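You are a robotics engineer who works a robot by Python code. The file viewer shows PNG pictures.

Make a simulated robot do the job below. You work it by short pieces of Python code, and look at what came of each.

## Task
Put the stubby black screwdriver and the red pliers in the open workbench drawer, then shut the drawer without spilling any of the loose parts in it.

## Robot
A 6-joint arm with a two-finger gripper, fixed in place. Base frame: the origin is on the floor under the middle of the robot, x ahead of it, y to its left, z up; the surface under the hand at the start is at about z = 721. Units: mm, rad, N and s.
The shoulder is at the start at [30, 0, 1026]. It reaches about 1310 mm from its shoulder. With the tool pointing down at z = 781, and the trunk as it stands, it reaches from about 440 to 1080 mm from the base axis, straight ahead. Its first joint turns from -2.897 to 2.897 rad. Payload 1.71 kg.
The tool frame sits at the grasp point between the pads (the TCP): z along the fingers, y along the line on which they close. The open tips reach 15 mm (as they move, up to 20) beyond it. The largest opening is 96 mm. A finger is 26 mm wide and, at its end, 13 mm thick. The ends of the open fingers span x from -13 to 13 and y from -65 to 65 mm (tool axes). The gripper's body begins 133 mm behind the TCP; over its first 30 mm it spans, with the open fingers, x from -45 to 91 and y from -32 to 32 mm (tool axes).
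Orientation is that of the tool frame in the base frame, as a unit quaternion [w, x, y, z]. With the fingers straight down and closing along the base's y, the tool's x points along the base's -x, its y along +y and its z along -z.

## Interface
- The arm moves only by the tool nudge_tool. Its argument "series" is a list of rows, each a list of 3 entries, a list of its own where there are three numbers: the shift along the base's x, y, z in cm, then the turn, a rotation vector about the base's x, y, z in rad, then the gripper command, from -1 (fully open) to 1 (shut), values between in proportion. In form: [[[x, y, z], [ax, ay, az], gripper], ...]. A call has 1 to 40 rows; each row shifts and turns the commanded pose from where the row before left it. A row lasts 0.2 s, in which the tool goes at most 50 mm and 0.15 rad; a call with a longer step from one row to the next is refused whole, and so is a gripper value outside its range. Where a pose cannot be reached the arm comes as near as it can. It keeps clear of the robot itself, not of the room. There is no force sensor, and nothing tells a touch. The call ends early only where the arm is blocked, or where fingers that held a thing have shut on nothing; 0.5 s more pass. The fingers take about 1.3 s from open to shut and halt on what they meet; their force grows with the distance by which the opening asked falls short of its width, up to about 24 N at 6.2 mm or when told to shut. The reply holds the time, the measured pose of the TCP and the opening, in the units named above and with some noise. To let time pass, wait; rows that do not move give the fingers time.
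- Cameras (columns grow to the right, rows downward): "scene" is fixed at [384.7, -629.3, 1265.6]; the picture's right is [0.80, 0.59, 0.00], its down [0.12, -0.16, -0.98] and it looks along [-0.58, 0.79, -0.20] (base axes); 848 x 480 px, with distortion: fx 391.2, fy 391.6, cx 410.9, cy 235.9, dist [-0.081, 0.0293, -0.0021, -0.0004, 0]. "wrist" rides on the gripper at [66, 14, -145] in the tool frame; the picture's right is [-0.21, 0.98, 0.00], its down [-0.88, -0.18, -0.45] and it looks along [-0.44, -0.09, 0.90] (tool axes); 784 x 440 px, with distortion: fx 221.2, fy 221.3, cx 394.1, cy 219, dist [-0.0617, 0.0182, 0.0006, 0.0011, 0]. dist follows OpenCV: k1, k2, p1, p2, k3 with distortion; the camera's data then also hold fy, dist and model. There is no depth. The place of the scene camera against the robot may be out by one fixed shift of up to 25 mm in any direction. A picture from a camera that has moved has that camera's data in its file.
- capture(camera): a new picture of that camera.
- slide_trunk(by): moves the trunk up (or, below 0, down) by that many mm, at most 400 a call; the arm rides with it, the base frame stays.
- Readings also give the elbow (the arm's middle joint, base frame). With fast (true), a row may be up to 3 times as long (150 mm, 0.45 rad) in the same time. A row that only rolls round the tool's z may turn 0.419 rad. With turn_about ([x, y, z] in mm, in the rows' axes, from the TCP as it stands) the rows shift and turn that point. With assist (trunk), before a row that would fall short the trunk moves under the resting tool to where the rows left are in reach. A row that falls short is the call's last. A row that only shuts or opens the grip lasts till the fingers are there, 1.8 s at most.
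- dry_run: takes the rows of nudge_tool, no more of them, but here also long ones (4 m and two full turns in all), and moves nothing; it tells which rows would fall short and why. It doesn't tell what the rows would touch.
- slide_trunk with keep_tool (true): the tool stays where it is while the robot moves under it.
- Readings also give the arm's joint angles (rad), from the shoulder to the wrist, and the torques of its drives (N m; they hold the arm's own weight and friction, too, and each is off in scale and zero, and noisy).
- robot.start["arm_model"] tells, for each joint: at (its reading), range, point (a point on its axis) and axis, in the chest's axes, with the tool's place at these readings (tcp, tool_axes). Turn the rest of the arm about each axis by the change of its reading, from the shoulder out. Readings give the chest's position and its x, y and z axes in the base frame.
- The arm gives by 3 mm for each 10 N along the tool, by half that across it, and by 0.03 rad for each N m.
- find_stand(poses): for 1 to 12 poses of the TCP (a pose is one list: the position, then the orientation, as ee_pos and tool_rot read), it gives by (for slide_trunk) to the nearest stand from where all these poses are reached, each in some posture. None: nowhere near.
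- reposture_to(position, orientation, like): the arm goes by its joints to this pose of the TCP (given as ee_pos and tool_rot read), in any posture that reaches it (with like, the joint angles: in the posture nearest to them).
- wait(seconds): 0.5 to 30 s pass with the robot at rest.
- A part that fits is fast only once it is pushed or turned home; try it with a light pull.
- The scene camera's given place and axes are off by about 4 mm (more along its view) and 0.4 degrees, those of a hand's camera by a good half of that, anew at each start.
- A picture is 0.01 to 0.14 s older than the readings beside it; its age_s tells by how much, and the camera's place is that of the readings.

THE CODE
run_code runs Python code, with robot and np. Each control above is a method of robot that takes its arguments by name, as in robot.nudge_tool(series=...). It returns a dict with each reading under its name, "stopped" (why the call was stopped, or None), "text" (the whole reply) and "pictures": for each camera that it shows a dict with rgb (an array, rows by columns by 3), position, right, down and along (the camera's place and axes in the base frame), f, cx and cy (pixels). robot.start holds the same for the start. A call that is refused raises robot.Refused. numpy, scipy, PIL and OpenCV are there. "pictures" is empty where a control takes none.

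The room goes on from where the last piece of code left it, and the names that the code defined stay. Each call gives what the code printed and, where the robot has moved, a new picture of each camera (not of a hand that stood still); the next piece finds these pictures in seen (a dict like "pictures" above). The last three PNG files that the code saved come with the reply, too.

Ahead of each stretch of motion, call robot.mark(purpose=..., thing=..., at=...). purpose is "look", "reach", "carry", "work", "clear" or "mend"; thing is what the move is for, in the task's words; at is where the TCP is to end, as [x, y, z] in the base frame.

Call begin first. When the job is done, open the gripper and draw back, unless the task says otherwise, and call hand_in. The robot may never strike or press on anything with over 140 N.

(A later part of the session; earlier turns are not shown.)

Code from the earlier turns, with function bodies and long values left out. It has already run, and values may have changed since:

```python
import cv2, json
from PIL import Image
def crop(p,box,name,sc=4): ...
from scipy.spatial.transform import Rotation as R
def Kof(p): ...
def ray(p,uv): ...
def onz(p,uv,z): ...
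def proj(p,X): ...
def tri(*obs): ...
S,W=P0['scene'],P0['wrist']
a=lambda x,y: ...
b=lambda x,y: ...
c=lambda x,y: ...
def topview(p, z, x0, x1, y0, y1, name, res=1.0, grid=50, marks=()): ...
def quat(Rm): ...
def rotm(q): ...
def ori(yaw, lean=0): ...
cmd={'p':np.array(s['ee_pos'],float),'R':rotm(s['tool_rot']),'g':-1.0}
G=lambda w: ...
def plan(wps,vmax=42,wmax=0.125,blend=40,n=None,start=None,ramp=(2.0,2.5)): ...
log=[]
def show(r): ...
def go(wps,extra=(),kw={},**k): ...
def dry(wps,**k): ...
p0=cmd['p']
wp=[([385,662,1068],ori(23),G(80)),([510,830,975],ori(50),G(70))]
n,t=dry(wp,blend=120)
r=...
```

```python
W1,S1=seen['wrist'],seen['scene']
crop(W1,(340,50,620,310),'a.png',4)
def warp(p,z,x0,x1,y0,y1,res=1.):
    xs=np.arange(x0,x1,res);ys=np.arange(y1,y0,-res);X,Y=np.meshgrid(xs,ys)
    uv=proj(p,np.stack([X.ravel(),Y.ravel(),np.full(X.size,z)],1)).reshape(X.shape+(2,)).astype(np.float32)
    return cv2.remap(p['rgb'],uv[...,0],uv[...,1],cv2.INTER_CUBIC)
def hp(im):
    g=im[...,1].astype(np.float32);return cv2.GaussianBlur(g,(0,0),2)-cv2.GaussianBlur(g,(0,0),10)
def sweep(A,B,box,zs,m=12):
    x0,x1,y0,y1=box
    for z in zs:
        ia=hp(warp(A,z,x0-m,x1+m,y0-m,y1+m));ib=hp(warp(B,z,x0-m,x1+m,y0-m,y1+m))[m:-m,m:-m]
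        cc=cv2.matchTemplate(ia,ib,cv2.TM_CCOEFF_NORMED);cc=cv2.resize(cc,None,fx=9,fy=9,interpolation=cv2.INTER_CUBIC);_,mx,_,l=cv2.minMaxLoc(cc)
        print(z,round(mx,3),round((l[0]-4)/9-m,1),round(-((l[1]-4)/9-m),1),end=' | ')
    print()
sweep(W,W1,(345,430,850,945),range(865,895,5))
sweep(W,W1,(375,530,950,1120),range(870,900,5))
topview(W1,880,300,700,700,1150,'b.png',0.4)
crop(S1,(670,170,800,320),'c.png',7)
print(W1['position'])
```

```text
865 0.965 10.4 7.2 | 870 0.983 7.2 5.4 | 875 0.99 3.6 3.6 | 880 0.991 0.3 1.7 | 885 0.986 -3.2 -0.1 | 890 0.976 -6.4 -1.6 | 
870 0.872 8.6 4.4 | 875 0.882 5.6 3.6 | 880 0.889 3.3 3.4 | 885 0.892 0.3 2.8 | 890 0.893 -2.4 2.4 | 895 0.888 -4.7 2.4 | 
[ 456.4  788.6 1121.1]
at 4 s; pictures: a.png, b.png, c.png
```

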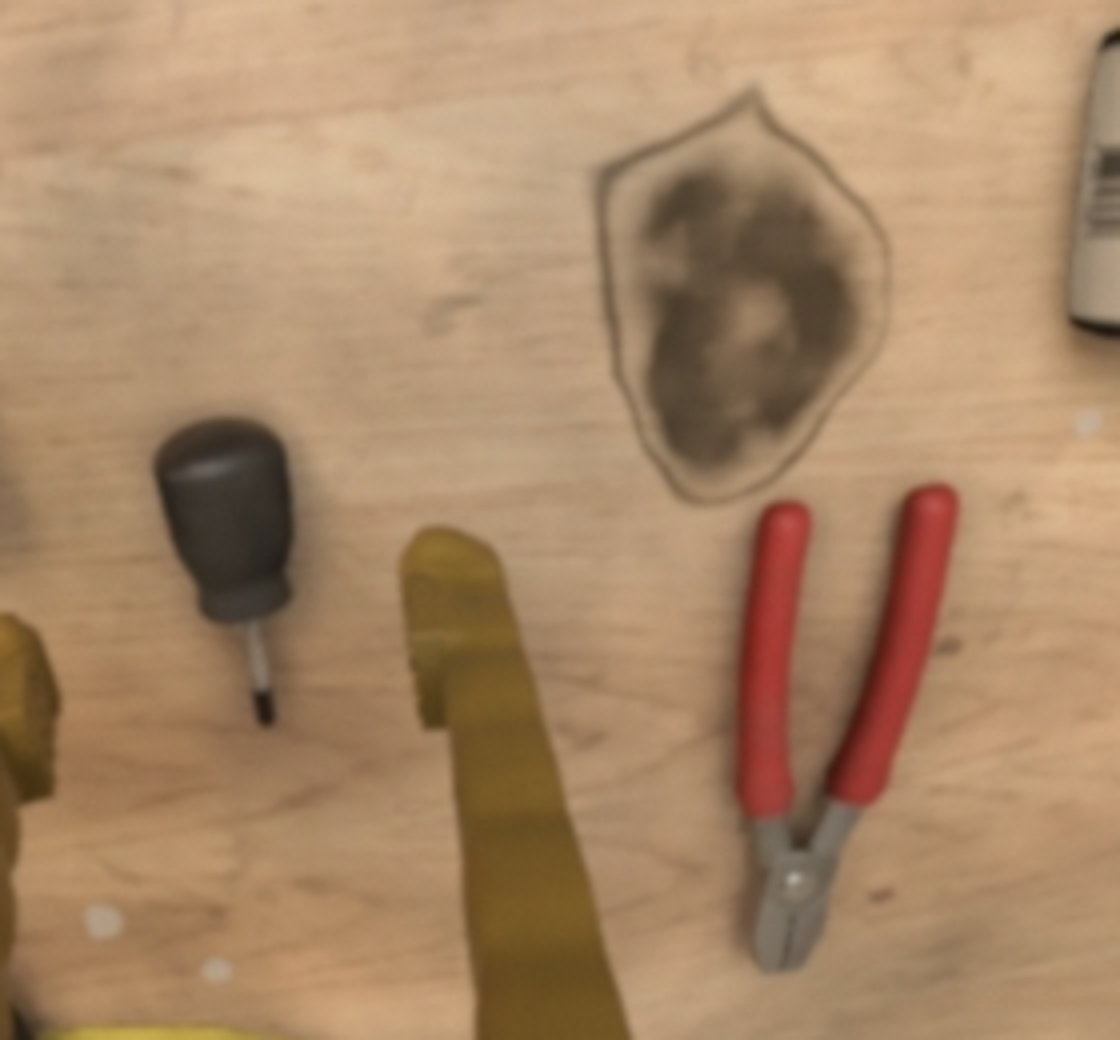

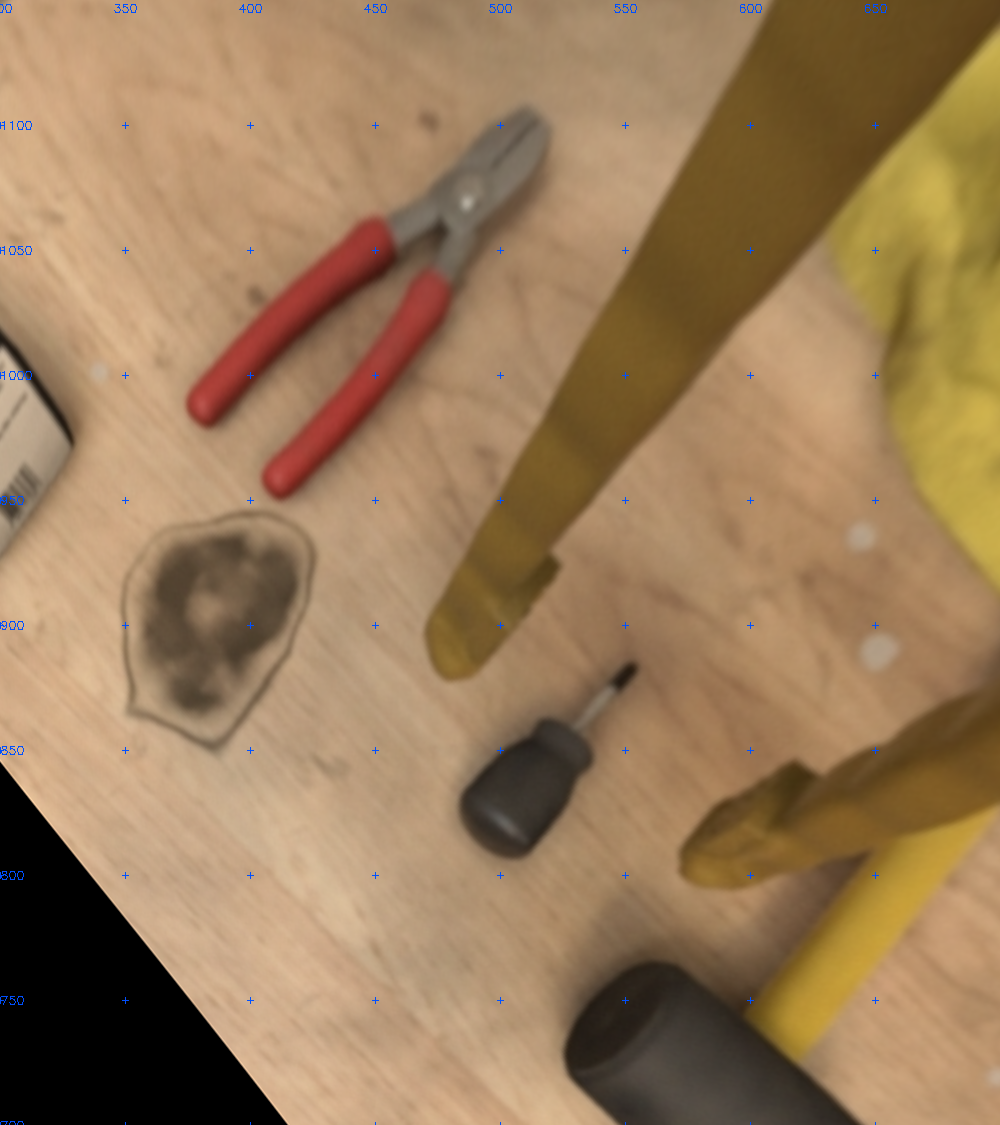

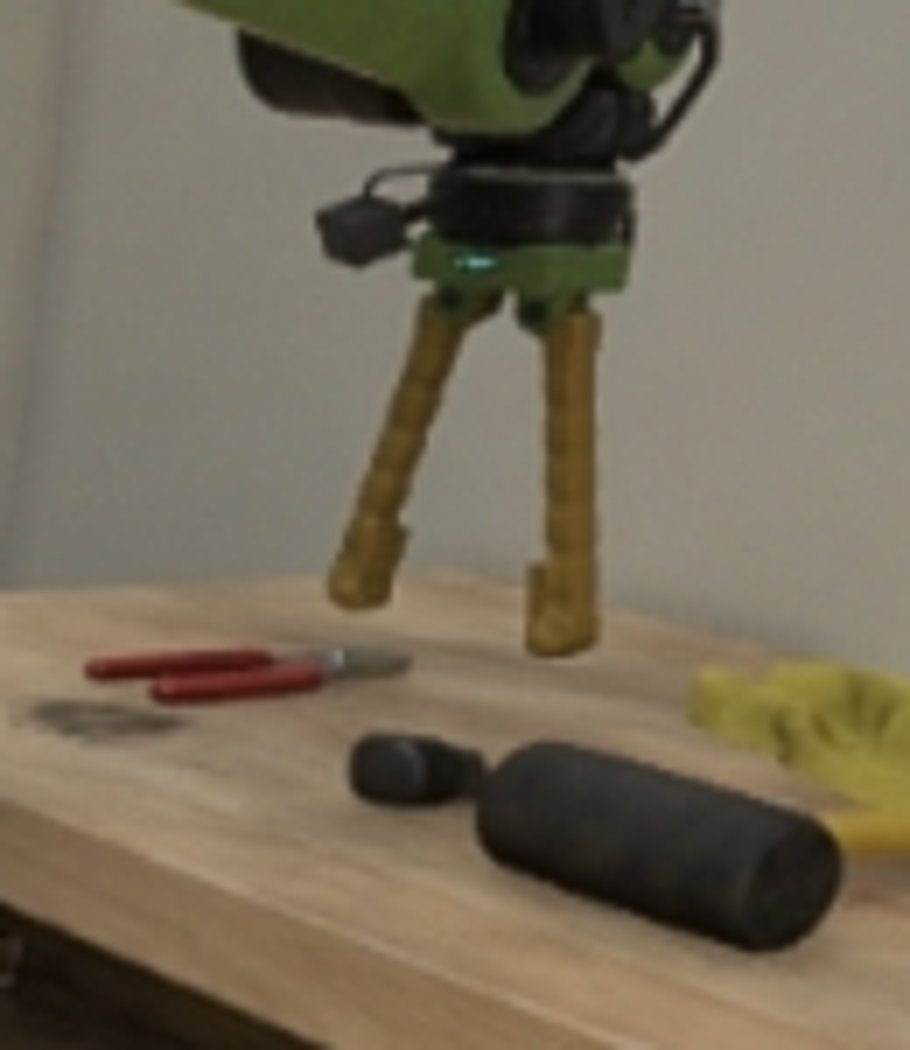

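```python
def toolpts(r,pts): return np.array(r['ee_pos'])+np.array(pts,float)@rotm(r['tool_rot']).T
def overlay(p,box,name,sc,pts):
    im=np.array(Image.fromarray(p['rgb']).crop(box).resize(((box[2]-box[0])*sc,(box[3]-box[1])*sc),Image.BICUBIC))
    for u,v in proj(p,pts):
        cv2.circle(im,(int((u+.5-box[0])*sc),int((v+.5-box[1])*sc)),3,(0,255,255),-1)
    Image.fromarray(im).save(name)
fp=[[x,y*34.85,z] for y in(-1,1) for x in(-10,0,10) for z in(-15,0,18)]
overlay(W1,(310,135,490,275),'a.png',6,np.vstack([toolpts(r,fp),[[502.4,826.1,897.5]]]))
overlay(S1,(700,220,780,300),'c.png',10,np.vstack([toolpts(r,fp),[[502.4,826.1,897.5]]]))
topview(W1,897.5,460,580,780,900,'b.png',0.15,grid=10)
```

```text
at 4 s; pictures: a.png, c.png, b.png
```

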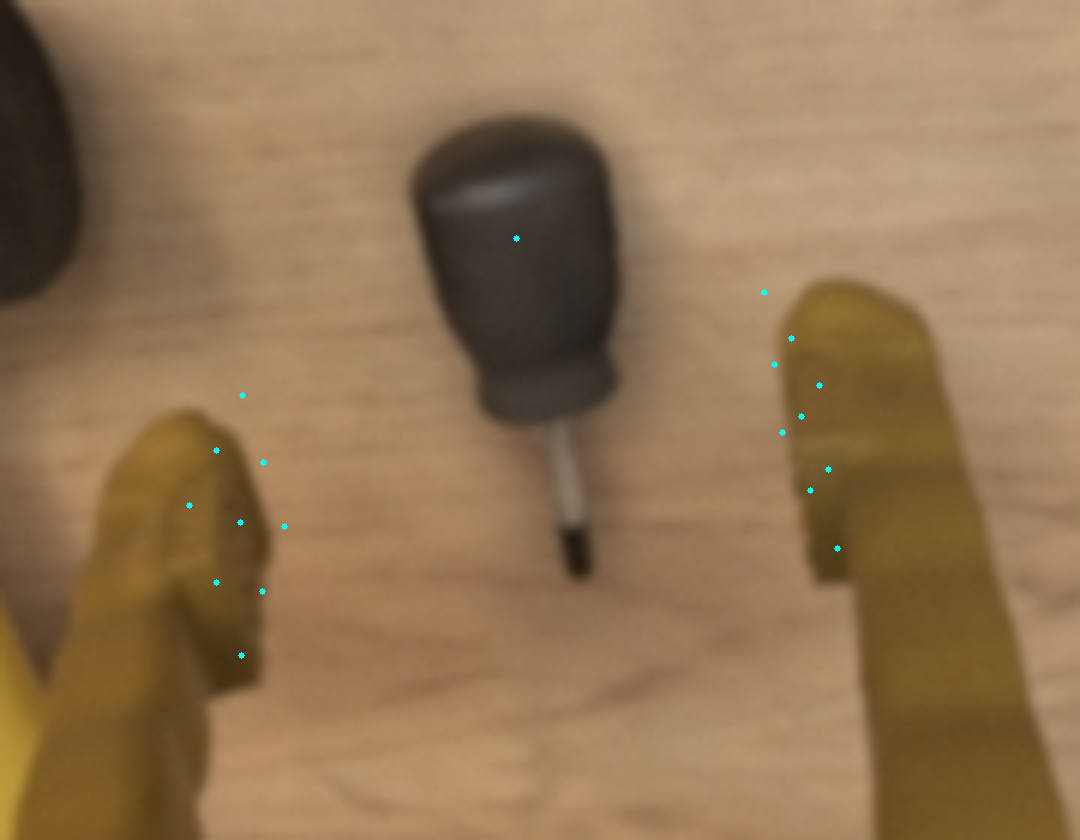

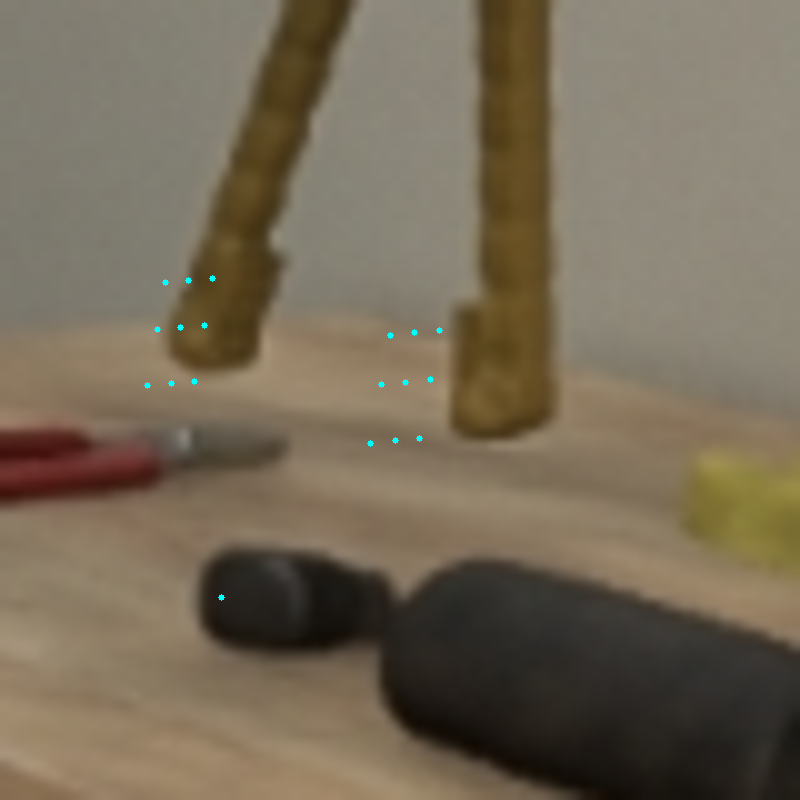

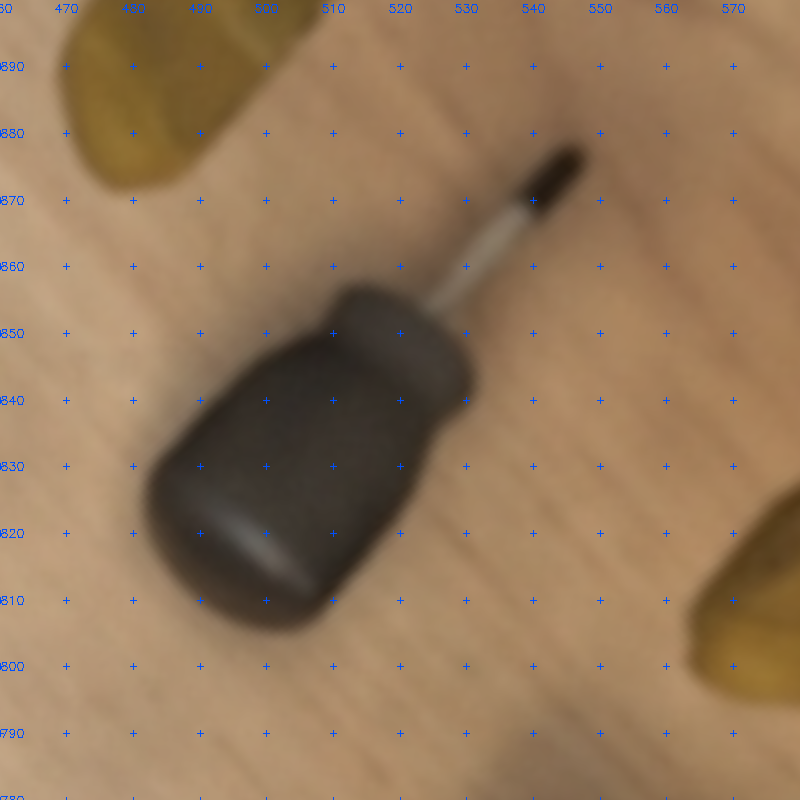

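```python
robot.mark(purpose='reach',thing='stubby black screwdriver',at=[502.5,826,904])
r=go([([503,825.5,904],ori(50),G(70))],vmax=28,extra=[[[0,0,0],[0,0,0],1.0]])
```

```text
6 rows
stopped None | t 6.2 ee [502.4, 824.0, 904.9] cmd [503.  825.5 904. ] w 35.0
 rot err [0.    0.004 0.001] q [-1.066, 0.951, 0.0, 1.904, -0.012, 1.566, 0.192] tq [-1.47, -43.6, 0.9, -16.59, 0.03, 0.14, 0.03] trunk [-193.0, 197.0]
at 6 s; pictures: scene, wrist
```

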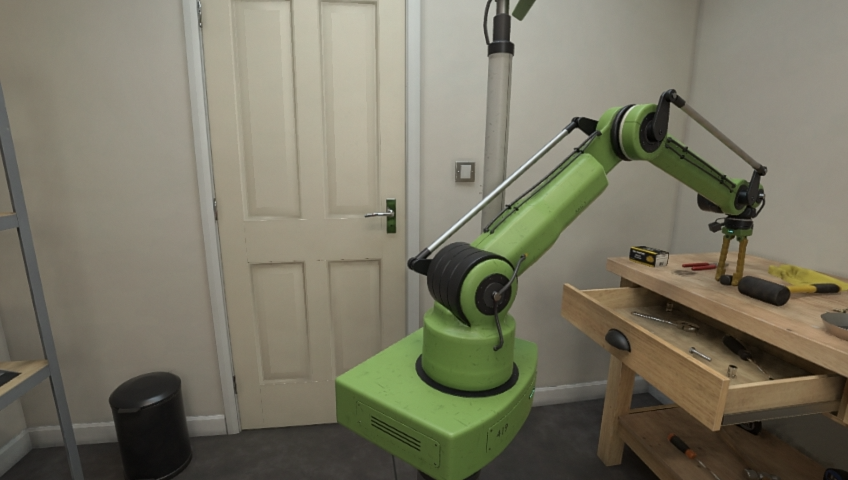

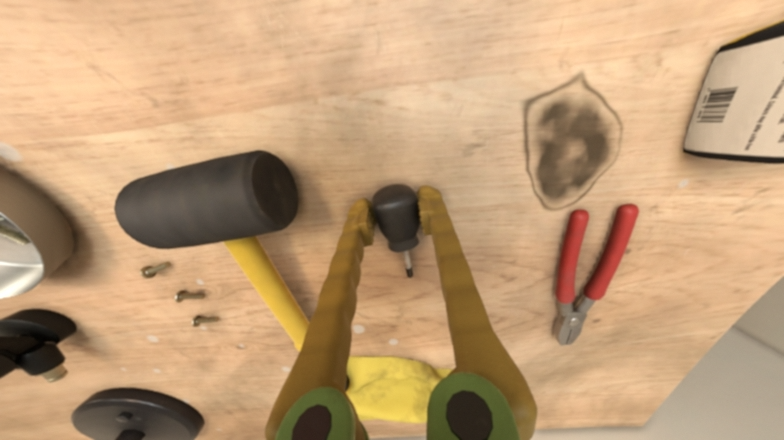

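```python
W2,S2=seen['wrist'],seen['scene'];r2=r
sweep(W1,W2,(345,430,850,945),range(872,892,3))
sweep(W,W2,(345,430,850,945),range(872,892,3))
sweep(W1,W2,(375,530,950,1120),range(880,900,3))
# bench top front edge
for uv in [c(1110,190),c(665,748),c(560,868),c(330,1130),c(270,1198)]: print(onz(W,uv,881))
for uv in [(60,31),(140,24),(250,8)]: print('W1',onz(W1,uv,881))
# drawer front top outer edge, side
for uv in [c(562,2),c(280,462),c(60,855)]: print('front',onz(W,uv,812))
for uv in [c(645,3),c(968,310)]: print('side',onz(W,uv,800))
for uv in [c(78,963),c(322,1090)]: print('side2',onz(W,uv,800))
crop(W2,(340,160,480,290),'a.png',6)
```

```text
872 0.989 0.8 -1.7 | 875 0.995 0.6 -1.3 | 878 1.0 0.4 -0.6 | 881 0.999 0.3 -0.0 | 884 1.001 -0.2 0.6 | 887 1.0 -0.4 1.3 | 890 0.996 -0.6 1.9 | 
872 0.964 6.6 2.8 | 875 0.978 4.4 2.4 | 878 0.984 2.2 1.8 | 881 0.989 -0.3 1.4 | 884 0.985 -2.6 0.8 | 887 0.974 -4.7 0.7 | 890 0.952 -6.8 0.7 | 
880 0.889 0.4 -2.6 | 883 0.898 0.3 -1.6 | 886 0.904 0.2 -0.4 | 889 0.907 0.4 1.2 | 892 0.91 0.4 2.4 | 895 0.912 0.3 3.6 | 898 0.912 0.3 4.8 | 
[185.673 900.052 881.   ]
[398.516 703.697 881.   ]
[458.235 642.732 881.   ]
[620.347 479.007 881.   ]
[672.701 426.448 881.   ]
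W1 [587.075 521.407 881.   ]
W1 [538.634 568.959 881.   ]
W1 [468.51  639.981 881.   ]
front [ 58.72  696.919 812.   ]
front [222.201 531.055 812.   ]
front [419.4   342.153 812.   ]
side [ 62.968 738.297 800.   ]
side [219.763 900.247 800.   ]
side2 [506.628 322.95  800.   ]
side2 [652.851 469.258 800.   ]
at 6 s; pictures: a.png
```

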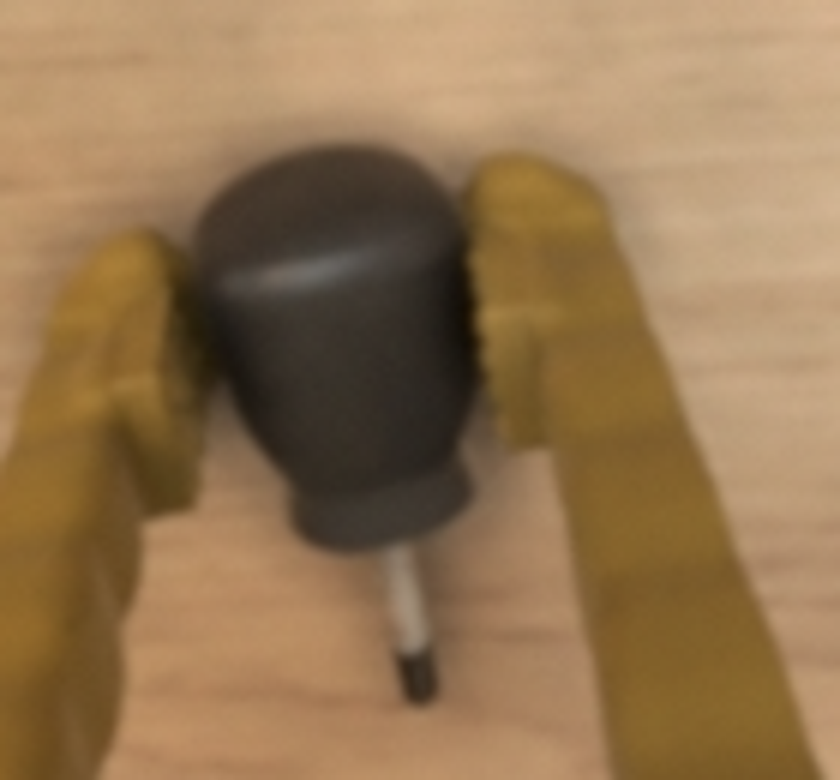

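```python
from scipy.optimize import least_squares
th=np.radians(45.3);U=np.array([np.cos(th),np.sin(th),0]);V=np.array([-np.sin(th),np.cos(th),0])
B=lambda u,v,z:u*U+v*V+np.array([0,0,z])
Bi=lambda X:np.array([X@U,X@V,X[2]])
d1=lambda x,y:(340+x/4-.5,50+y/4-.5)
pairs=[(a(722,178),b(908,522),d1(780,968)),(a(538,183),b(712,268),d1(936,490)),(a(574,195),b(624,352),d1(787,506)),(a(428,188),b(598,68),None),(a(577,520),c(476,750),None),(a(652,560),c(443,810),None),(a(737,605),c(373,882),None),(a(336,372),c(788,403),None),(a(1166,273),b(478,975),None),(a(547,210),b(510,310),d1(745,320)),(a(965,439),c(370,1098),(46,38))]
r1=log[0]
known=[(np.array([282.8,528.3-56,1170]),(648,193.8)),(toolpts(r1,[[0,-44,17]])[0],(749.5,263)),(toolpts(r1,[[0,44,17]])[0],(721,256.3))]
def adj(p,x):
    q=dict(p);Rm=R.from_rotvec(x[3:6]/1000).as_matrix();q['position']=p['position']+x[:3]
    for k in('right','down','along'):q[k]=Rm@p[k]
    return q
def res(x):
    q=adj(S,x);e=[]
    for u,v,w in pairs:
        obs=[(q,u),(W,v)]+([(W1,w)] if w else [])
        X,_=tri(*obs)
        for p,uv in obs:e+=list(proj(p,X)[0]-uv)
    for X,uv in known:e+=list(proj(q,X)[0]-uv)
    return np.array(e+list(x[:3]/15*.5)+list(x[3:]/7*.5))
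o=least_squares(res,np.zeros(6)+.1,diff_step=1e-3);print(o.x,np.abs(o.fun).max());SX=o.x;Sc=adj(S,SX)
for u,v,w in pairs: X,e=tri((Sc,u),(W,v));print(Bi(X),e)
def bview(p,z,u0,u1,v0,v1,name,res=1.,grid=50,marks=()):
    # up=+u, left=+v
    vs=np.arange(v1,v0,-res);us=np.arange(u1,u0,-res);Vv,Uu=np.meshgrid(vs,us)
    pts=Uu.ravel()[:,None]*U+Vv.ravel()[:,None]*V+[0,0,z]
    uv=proj(p,pts).reshape(Uu.shape+(2,)).astype(np.float32)
    im=cv2.remap(p['rgb'],uv[...,0],uv[...,1],cv2.INTER_CUBIC).copy()
    for v in range(int(np.ceil(v0/grid))*grid,int(v1),grid):
        for u in range(int(np.ceil(u0/grid))*grid,int(u1),grid):
            cv2.drawMarker(im,(int((v1-v)/res),int((u1-u)/res)),(0,80,255),cv2.MARKER_CROSS,7,1)
        cv2.putText(im,str(v),(int((v1-v)/res)-12,12),0,.4,(0,80,255))
    for u in range(int(np.ceil(u0/grid))*grid,int(u1),grid): cv2.putText(im,str(u),(0,int((u1-u)/res)+4),0,.4,(0,80,255))
    for m in marks: cv2.circle(im,(int((v1-m[1])/res),int((u1-m[0])/res)),3,(0,255,0),-1)
    Image.fromarray(im).save(name)
bview(W,721,450,950,-200,550,'b.png',0.65)
bview(Sc,725,450,1050,-200,550,'c.png',0.8)
def onplane(p,uv,n,d0):
    o,d=ray(p,uv);return o+d*(d0-o@n)/(d@n)
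print(Bi(np.array([538.6,569,881])),Bi(np.array([222.2,531,812])))
uf=534
for n,uv in [('front top far',a(65,256)),('front bot far',a(54,385)),('front top near',a(703,642)),('front bot near',a(657,842)),('front top near in',a(727,638)),('handle near',a(328,527)),('handle top',a(272,437))]:print(n,Bi(onplane(Sc,uv,U,uf)))
for n,uv in [('side top',a(725,675)),('side top back',a(1080,632)),('side bot',a(700,822)),('frame',a(1195,640)),('frame bot',a(1157,788))]:print(n,Bi(onplane(Sc,uv,V,-134)))
for n,uv in [('top under',a(233,200)),('top',a(238,157)),('top under',a(1190,622))]:print(n,Bi(onplane(Sc,uv,U,783)))
```

```text
[-5.824 -6.289 -9.332  3.607 -0.519  6.992] 1.7904768767774613
[1146.608  405.39   884.372] [0.9, 0.9]
[964.199 421.381 884.228] [1.9, 1.9]
[962.375 379.741 885.415] [2.5, 2.5]
[865.669 442.354 877.943] [0.0, 0.0]
[750.332 131.31  726.515] [0.9, 0.9]
[760.708  79.929 721.931] [0.1, 0.1]
[747.561   6.911 731.798] [0.2, 0.2]
[777.119 417.629 719.99 ] [1.7, 1.7]
[1216.274  119.337  886.115] [1.5, 1.5]
[916.161 364.056 877.848] [1.0, 1.0]
[785.367 -69.657 877.515] [0.1, 0.1]
[783.293  17.395 881.   ] [533.729 215.563 812.   ]
front top far [534.    476.813 822.377]
front bot far [534.    474.572 702.611]
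front top near [ 534.    -145.815  823.755]
front bot near [ 534.    -143.998  706.254]
front top near in [ 534.    -157.035  832.812]
handle near [534.    120.049 748.784]
handle top [534.    186.238 784.053]
side top [ 567.38  -134.     793.575]
side top back [ 796.145 -134.     793.777]
side bot [ 571.78  -134.     705.282]
frame [ 875.319 -134.     781.456]
frame bot [ 876.616 -134.     688.453]
top under [783.    597.209 825.992]
top [783.    596.981 869.517]
top under [ 783.    -181.333  830.706]
at 6 s; pictures: b.png, c.png
```

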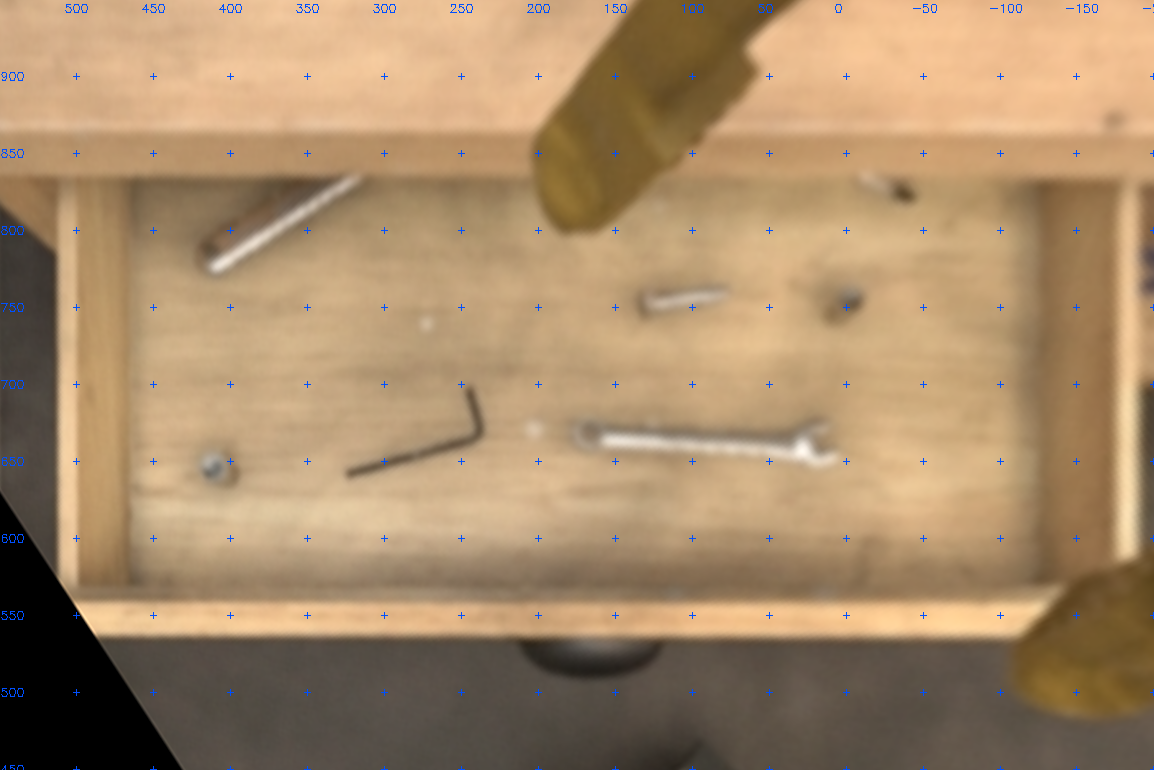

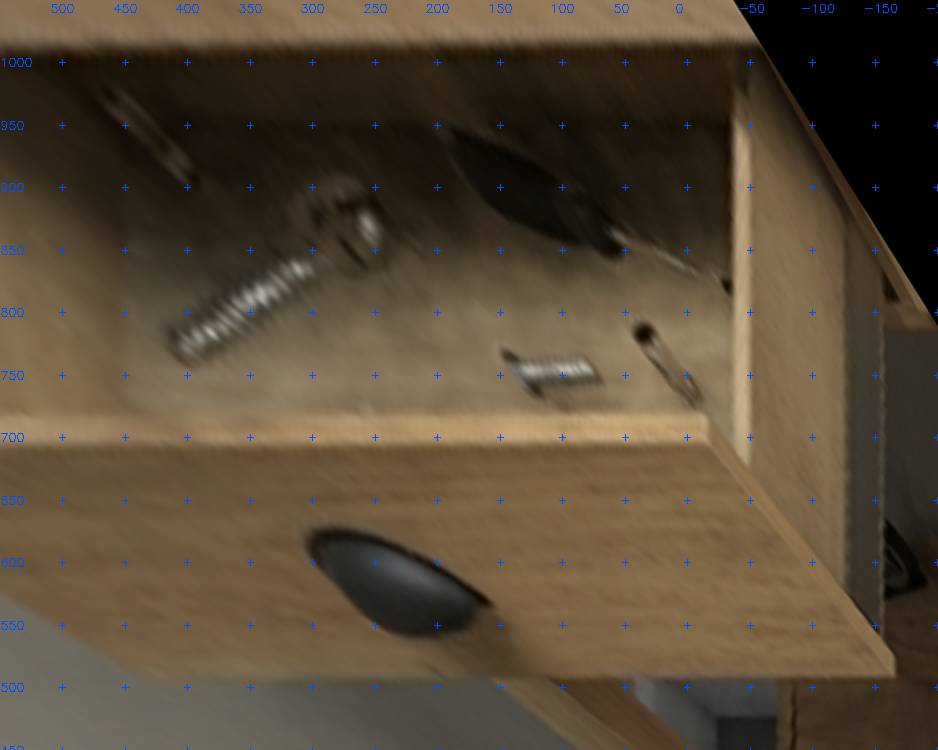

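```python
here=Bi(cmd['p']);print(here)
tgt=B(688,340,746)
wp=[(B(here[0]-8,here[1]+3,958),ori(50),1),(B(690,338,958),ori(46),1),(tgt,ori(45.3),1)]
n,t=dry(wp,blend=50,vmax=38,ramp=(2.5,4));print(n,t)
if t.startswith('every'):
    robot.mark(purpose='carry',thing='stubby black screwdriver',at=tgt.tolist())
    r=go(wp,blend=50,vmax=38,ramp=(2.5,4))
```

```text
[940.573 223.12  904.   ]
18 every row is in reach
18 rows
stopped None | t 10.3 ee [242.8, 728.6, 746.3] cmd [242.264 728.184 746.   ] w 35.0
 rot err [-0.001 -0.003  0.009] q [-1.307, 0.829, 0.0, 2.47, -0.019, 1.567, 0.51] tq [-0.36, -36.97, 0.62, -12.36, 0.08, 0.1, -0.03] trunk [-193.0, 197.0]
at 10 s; pictures: scene, wrist
```

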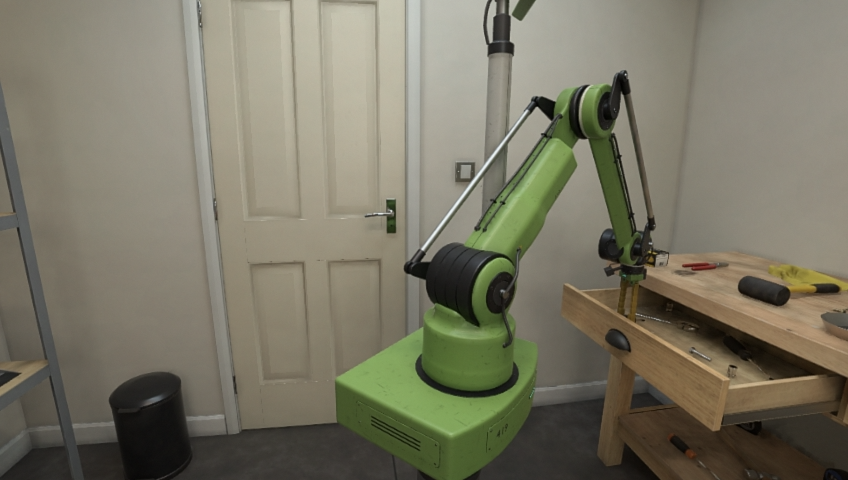

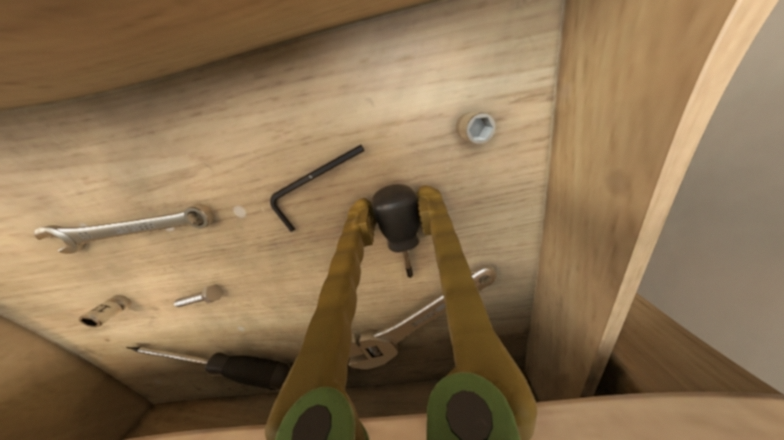

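```python
W3,S3=seen['wrist'],seen['scene'];r3=r
sweep(W,W3,(210,360,580,695),range(712,730,3))
bview(W3,722,540,1000,-150,500,'b.png',0.6)
bview(W1,888,930,1170,300,500,'a.png',0.25,grid=20)
bview(W2,888,930,1170,300,500,'c.png',0.25,grid=20)
for u in (1020,1030,1040,1050):
    print(u,[(l,robot.find_stand(poses=[B(u,402,903).tolist()+quat(ori(46,l))])['by']) for l in (20,22,24,26,28,30,32,34)])
```

```text
712 0.943 -2.7 4.8 | 715 0.951 -1.4 3.7 | 718 0.953 -0.1 2.6 | 721 0.953 1.4 1.3 | 724 0.949 3.2 -0.3 | 727 0.947 4.6 -1.6 | 
1020 [(20, 100.0), (22, 0.0), (24, 0.0), (26, 0.0), (28, 0.0), (30, 0.0), (32, 0.0), (34, 0.0)]
1030 [(20, None), (22, None), (24, 0.0), (26, 0.0), (28, 0.0), (30, 0.0), (32, 0.0), (34, 0.0)]
1040 [(20, None), (22, None), (24, None), (26, 100.0), (28, 0.0), (30, 0.0), (32, 0.0), (34, 0.0)]
1050 [(20, None), (22, None), (24, None), (26, None), (28, 100.0), (30, 0.0), (32, 0.0), (34, 0.0)]
at 10 s; pictures: scene, wrist, b.png, a.png, c.png
```

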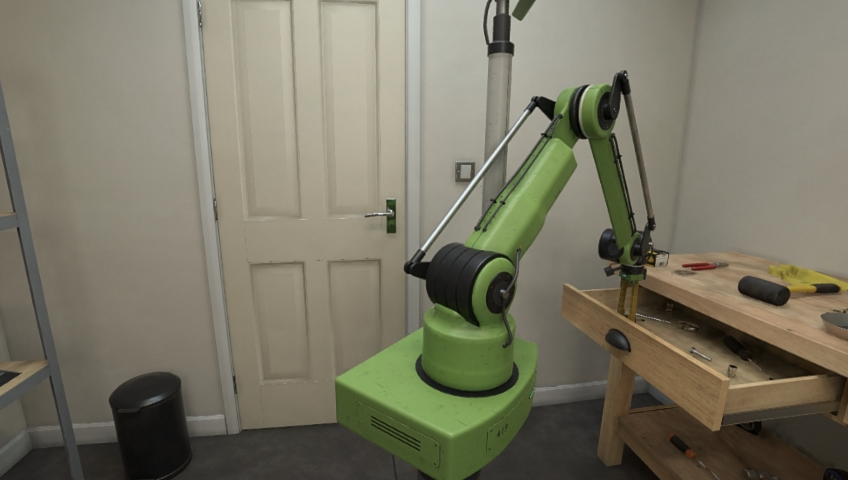

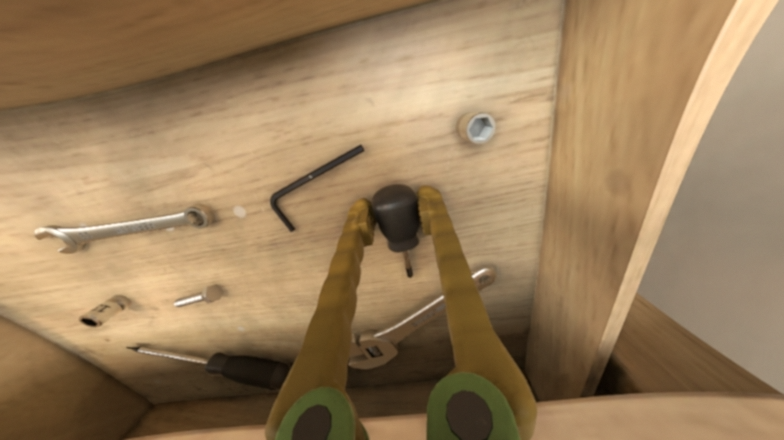

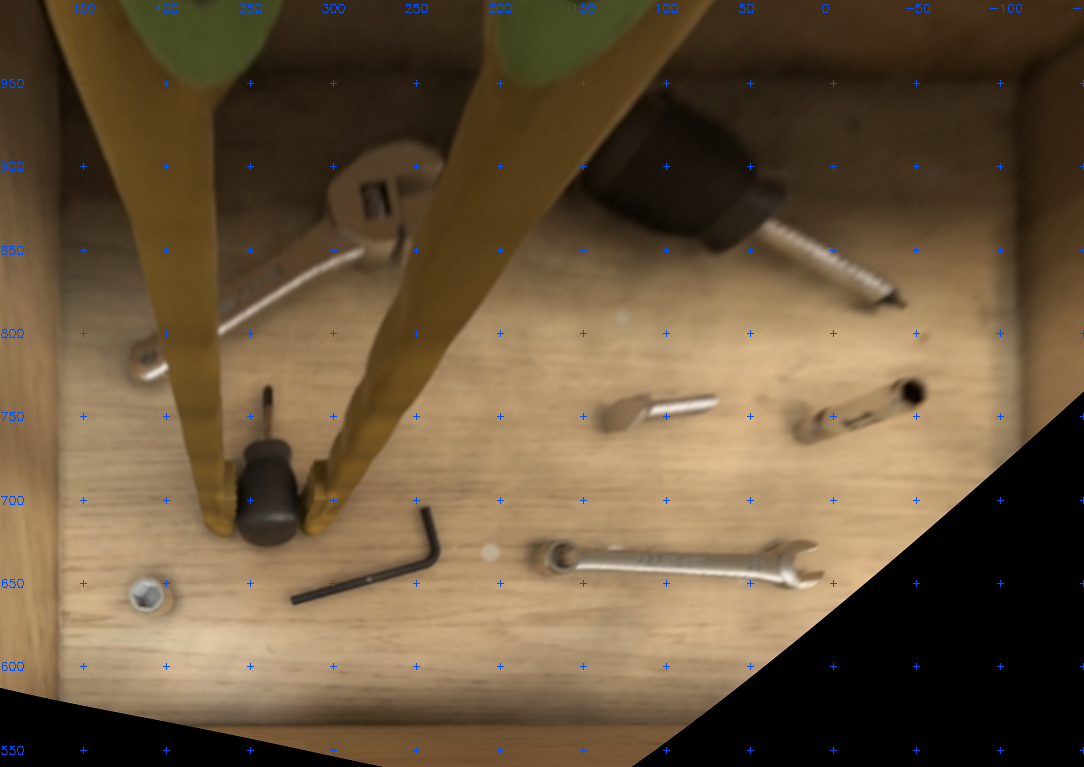

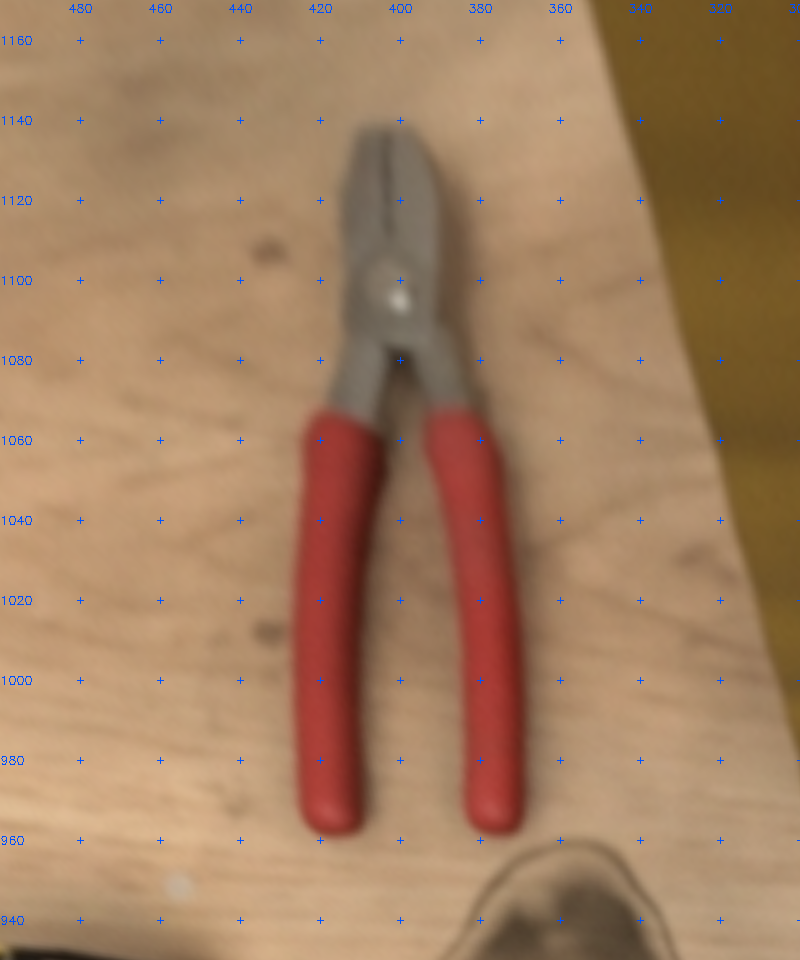

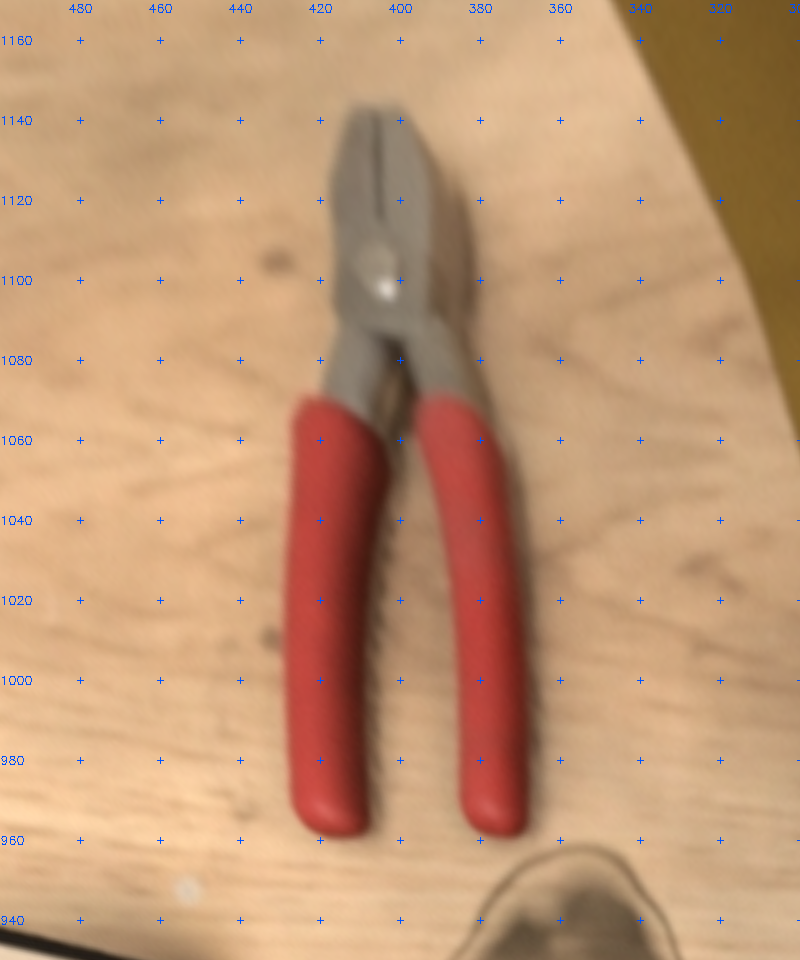

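```python
OP=ori(47.5,32)
grasp=B(1050,399.7,903.5)
pre=grasp-OP[:,2]*68
print(Bi(pre))
st={'p':cmd['p']-[0,0,1.5],'R':cmd['R'],'g':G(54)}
wp=[(B(688,340,860),ori(45.3),G(54)),(B(720,345,985),ori(46,8),G(66)),(pre,OP,G(76))]
rows,poses=plan(wp,start=st,blend=70)
print(np.array([Bi(p[0]) for p in poses]))
rel=[[[0,0,-.15],[0,0,0],1.0],[[0,0,0],[0,0,0],G(54)]]
t=robot.dry_run(series=rel+rows+[[((grasp-pre)/10).tolist(),[0,0,0],G(76)],[(B(-30,0,50)/10).tolist(),[0,0,0],G(76)]])['text'];print(t)
if t.startswith('every'):
    robot.mark(purpose='clear',thing='stubby black screwdriver',at=st['p'].tolist())
    r=robot.nudge_tool(series=rel);cmd.update(st);show(r)
    robot.mark(purpose='reach',thing='red pliers',at=grasp.tolist())
    r=go(wp,blend=70)
```

```text
[1013.992  398.317  961.167]
[[ 688.     340.     754.398]
 [ 688.     340.     784.09 ]
 [ 689.161  340.181  823.53 ]
 [ 692.968  340.776  862.63 ]
 [ 699.407  341.782  901.389]
 [ 710.223  343.532  937.256]
 [ 729.212  346.808  962.465]
 [ 756.068  351.577  976.431]
 [ 790.712  357.824  979.268]
 [ 829.543  364.866  976.12 ]
 [ 868.374  371.908  972.972]
 [ 907.206  378.951  969.824]
 [ 946.037  385.993  966.676]
 [ 982.927  392.683  963.686]
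 [1006.226  396.908  961.797]
 [1013.992  398.317  961.167]]
every row is in reach
stopped None | t 11.1 ee [242.3, 728.9, 745.8] cmd [242.264 728.184 744.5  ] w 53.8
 rot err [-0.001 -0.003  0.002] q [-1.309, 0.829, 0.0, 2.47, -0.017, 1.569, 0.518] tq [-1.17, -36.52, 0.57, -11.91, 0.02, 0.08, 0.0] trunk [-193.0, 197.0]
16 rows
stopped None | t 14.9 ee [428.5, 1000.3, 963.0] cmd [ 430.113 1000.919  961.167] w 76.6
 rot err [-0.003  0.001  0.008] q [-1.258, 0.951, 0.0, 1.864, -0.267, 1.061, 0.489] tq [-1.34, -44.84, 0.63, -16.94, -0.31, -0.56, 0.08] trunk [-193.0, 197.0]
at 15 s; pictures: scene, wrist
```

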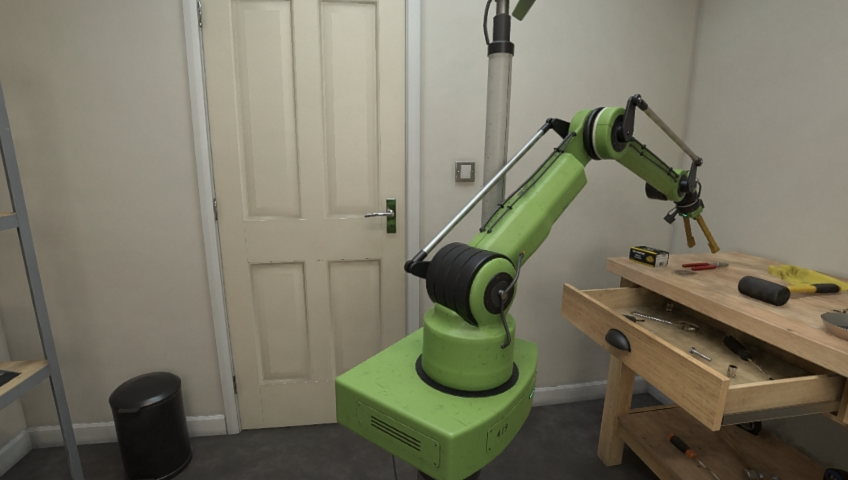

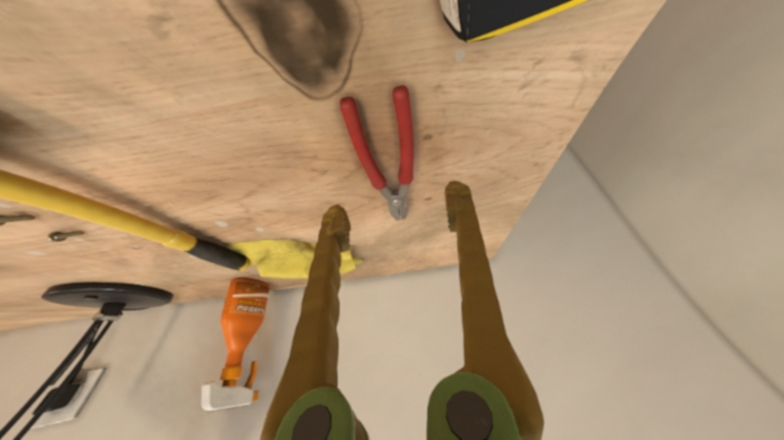

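```python
W4,S4=seen['wrist'],seen['scene'];r4=r
bview(W4,888,930,1170,300,500,'a.png',0.25,grid=20)
for A in (W,W1,W2): sweep(A,W4,(360,430,900,948),range(875,890,3))
crop(S4,(610,140,750,290),'b.png',7)
crop(S3,(560,200,700,340),'c.png',7)
print(Bi(W4['position']))
```

```text
875 0.795 -1.3 4.4 | 878 0.815 -1.3 2.3 | 881 0.833 -1.4 -0.1 | 884 0.847 -1.4 -2.3 | 887 0.854 -1.6 -4.4 | 
875 0.796 -4.6 1.3 | 878 0.814 -2.8 -0.3 | 881 0.831 -1.2 -1.6 | 884 0.844 0.7 -3.1 | 887 0.854 2.6 -4.4 | 
875 0.804 -5.2 3.2 | 878 0.818 -3.3 0.7 | 881 0.83 -1.3 -1.4 | 884 0.839 0.7 -3.6 | 887 0.844 2.8 -5.7 | 
[ 878.814  407.082 1051.7  ]
at 15 s; pictures: a.png, b.png, c.png
```

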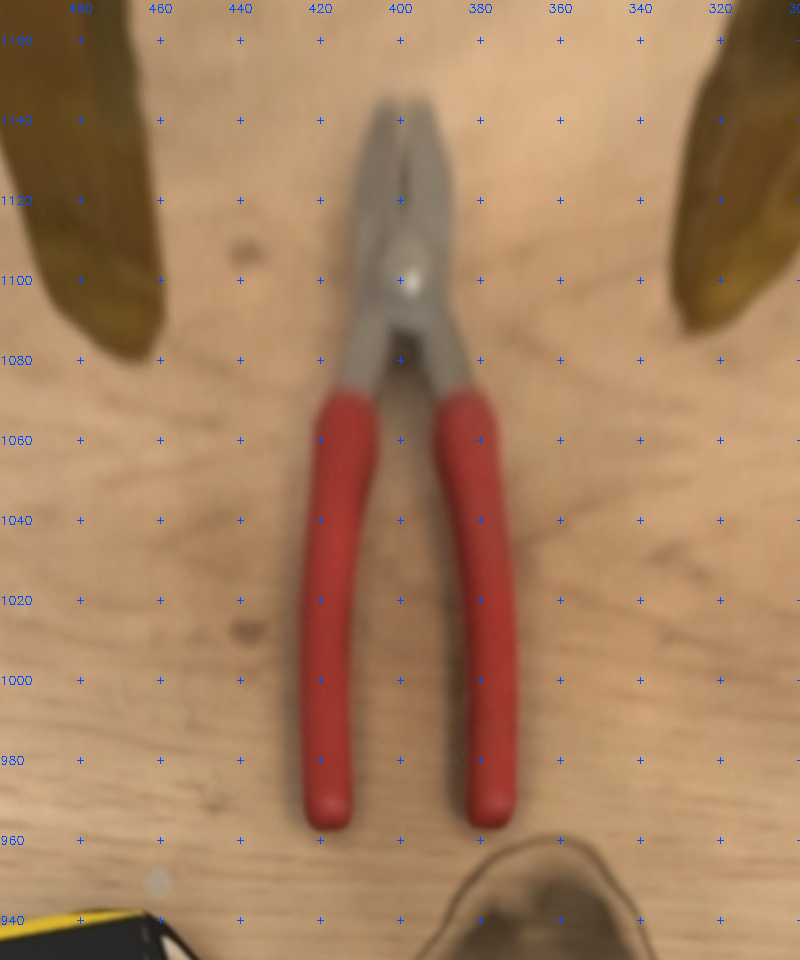

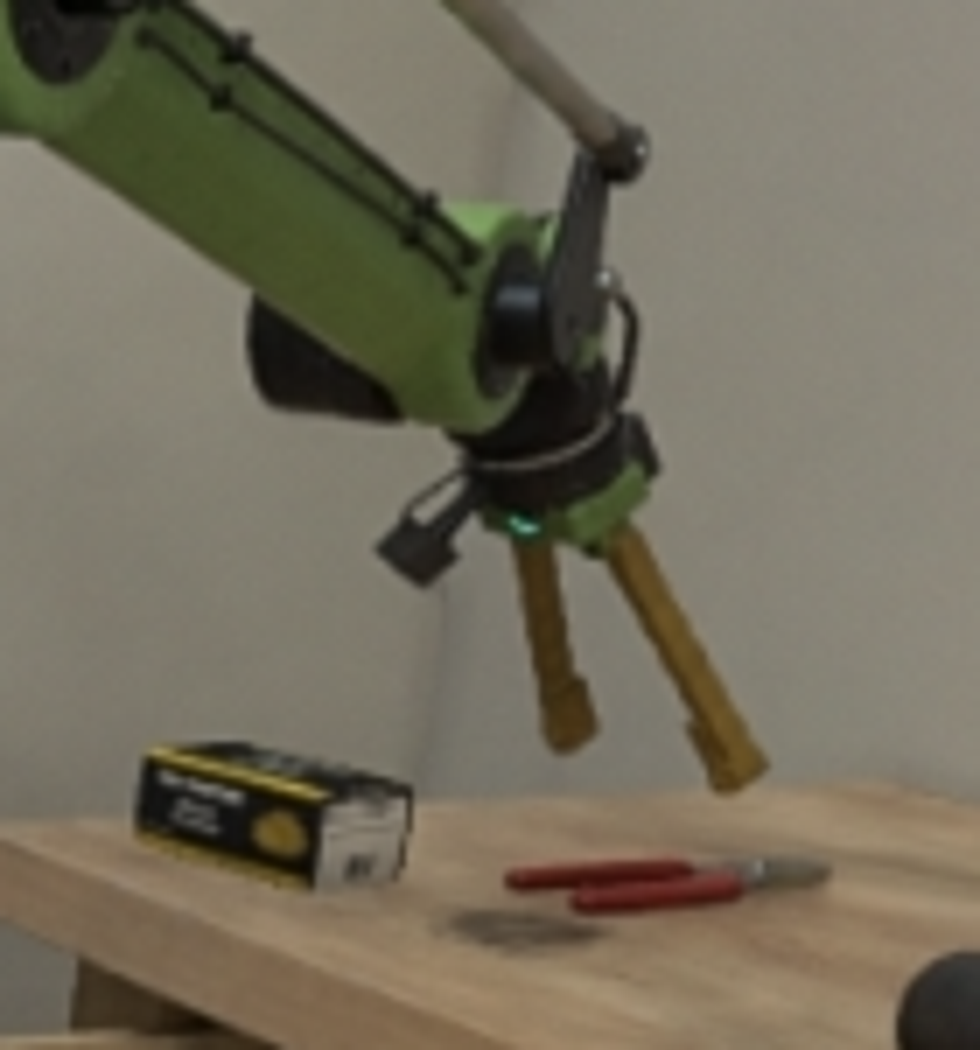

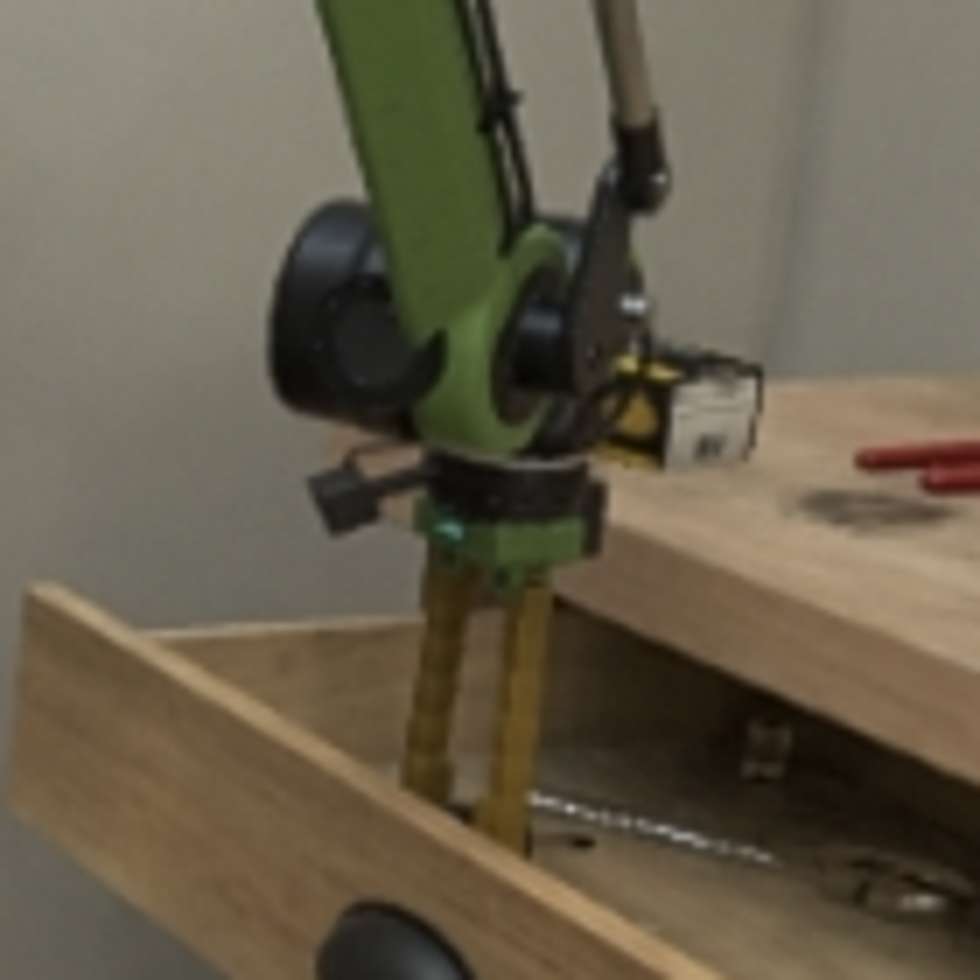

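```python
OP=ori(46,32)
grasp=B(1050,398.5,902.5)
robot.mark(purpose='reach',thing='red pliers',at=grasp.tolist())
r=go([(grasp,OP,G(76))],vmax=24,ramp=(2,3))
print(Bi(np.array(r['ee_pos'])))
```

```text
6 rows
stopped None | t 16.6 ee [455.5, 1026.6, 901.5] cmd [ 455.311 1026.642  902.5  ] w 76.6
 rot err [0.002 0.002 0.006] q [-1.243, 1.084, 0.0, 1.871, -0.269, 1.065, 0.501] tq [-1.39, -47.31, 0.5, -17.15, -0.24, -0.55, -0.02] trunk [-193.0, 197.0]
[1050.103  398.336  901.5  ]
at 17 s; pictures: scene, wrist
```

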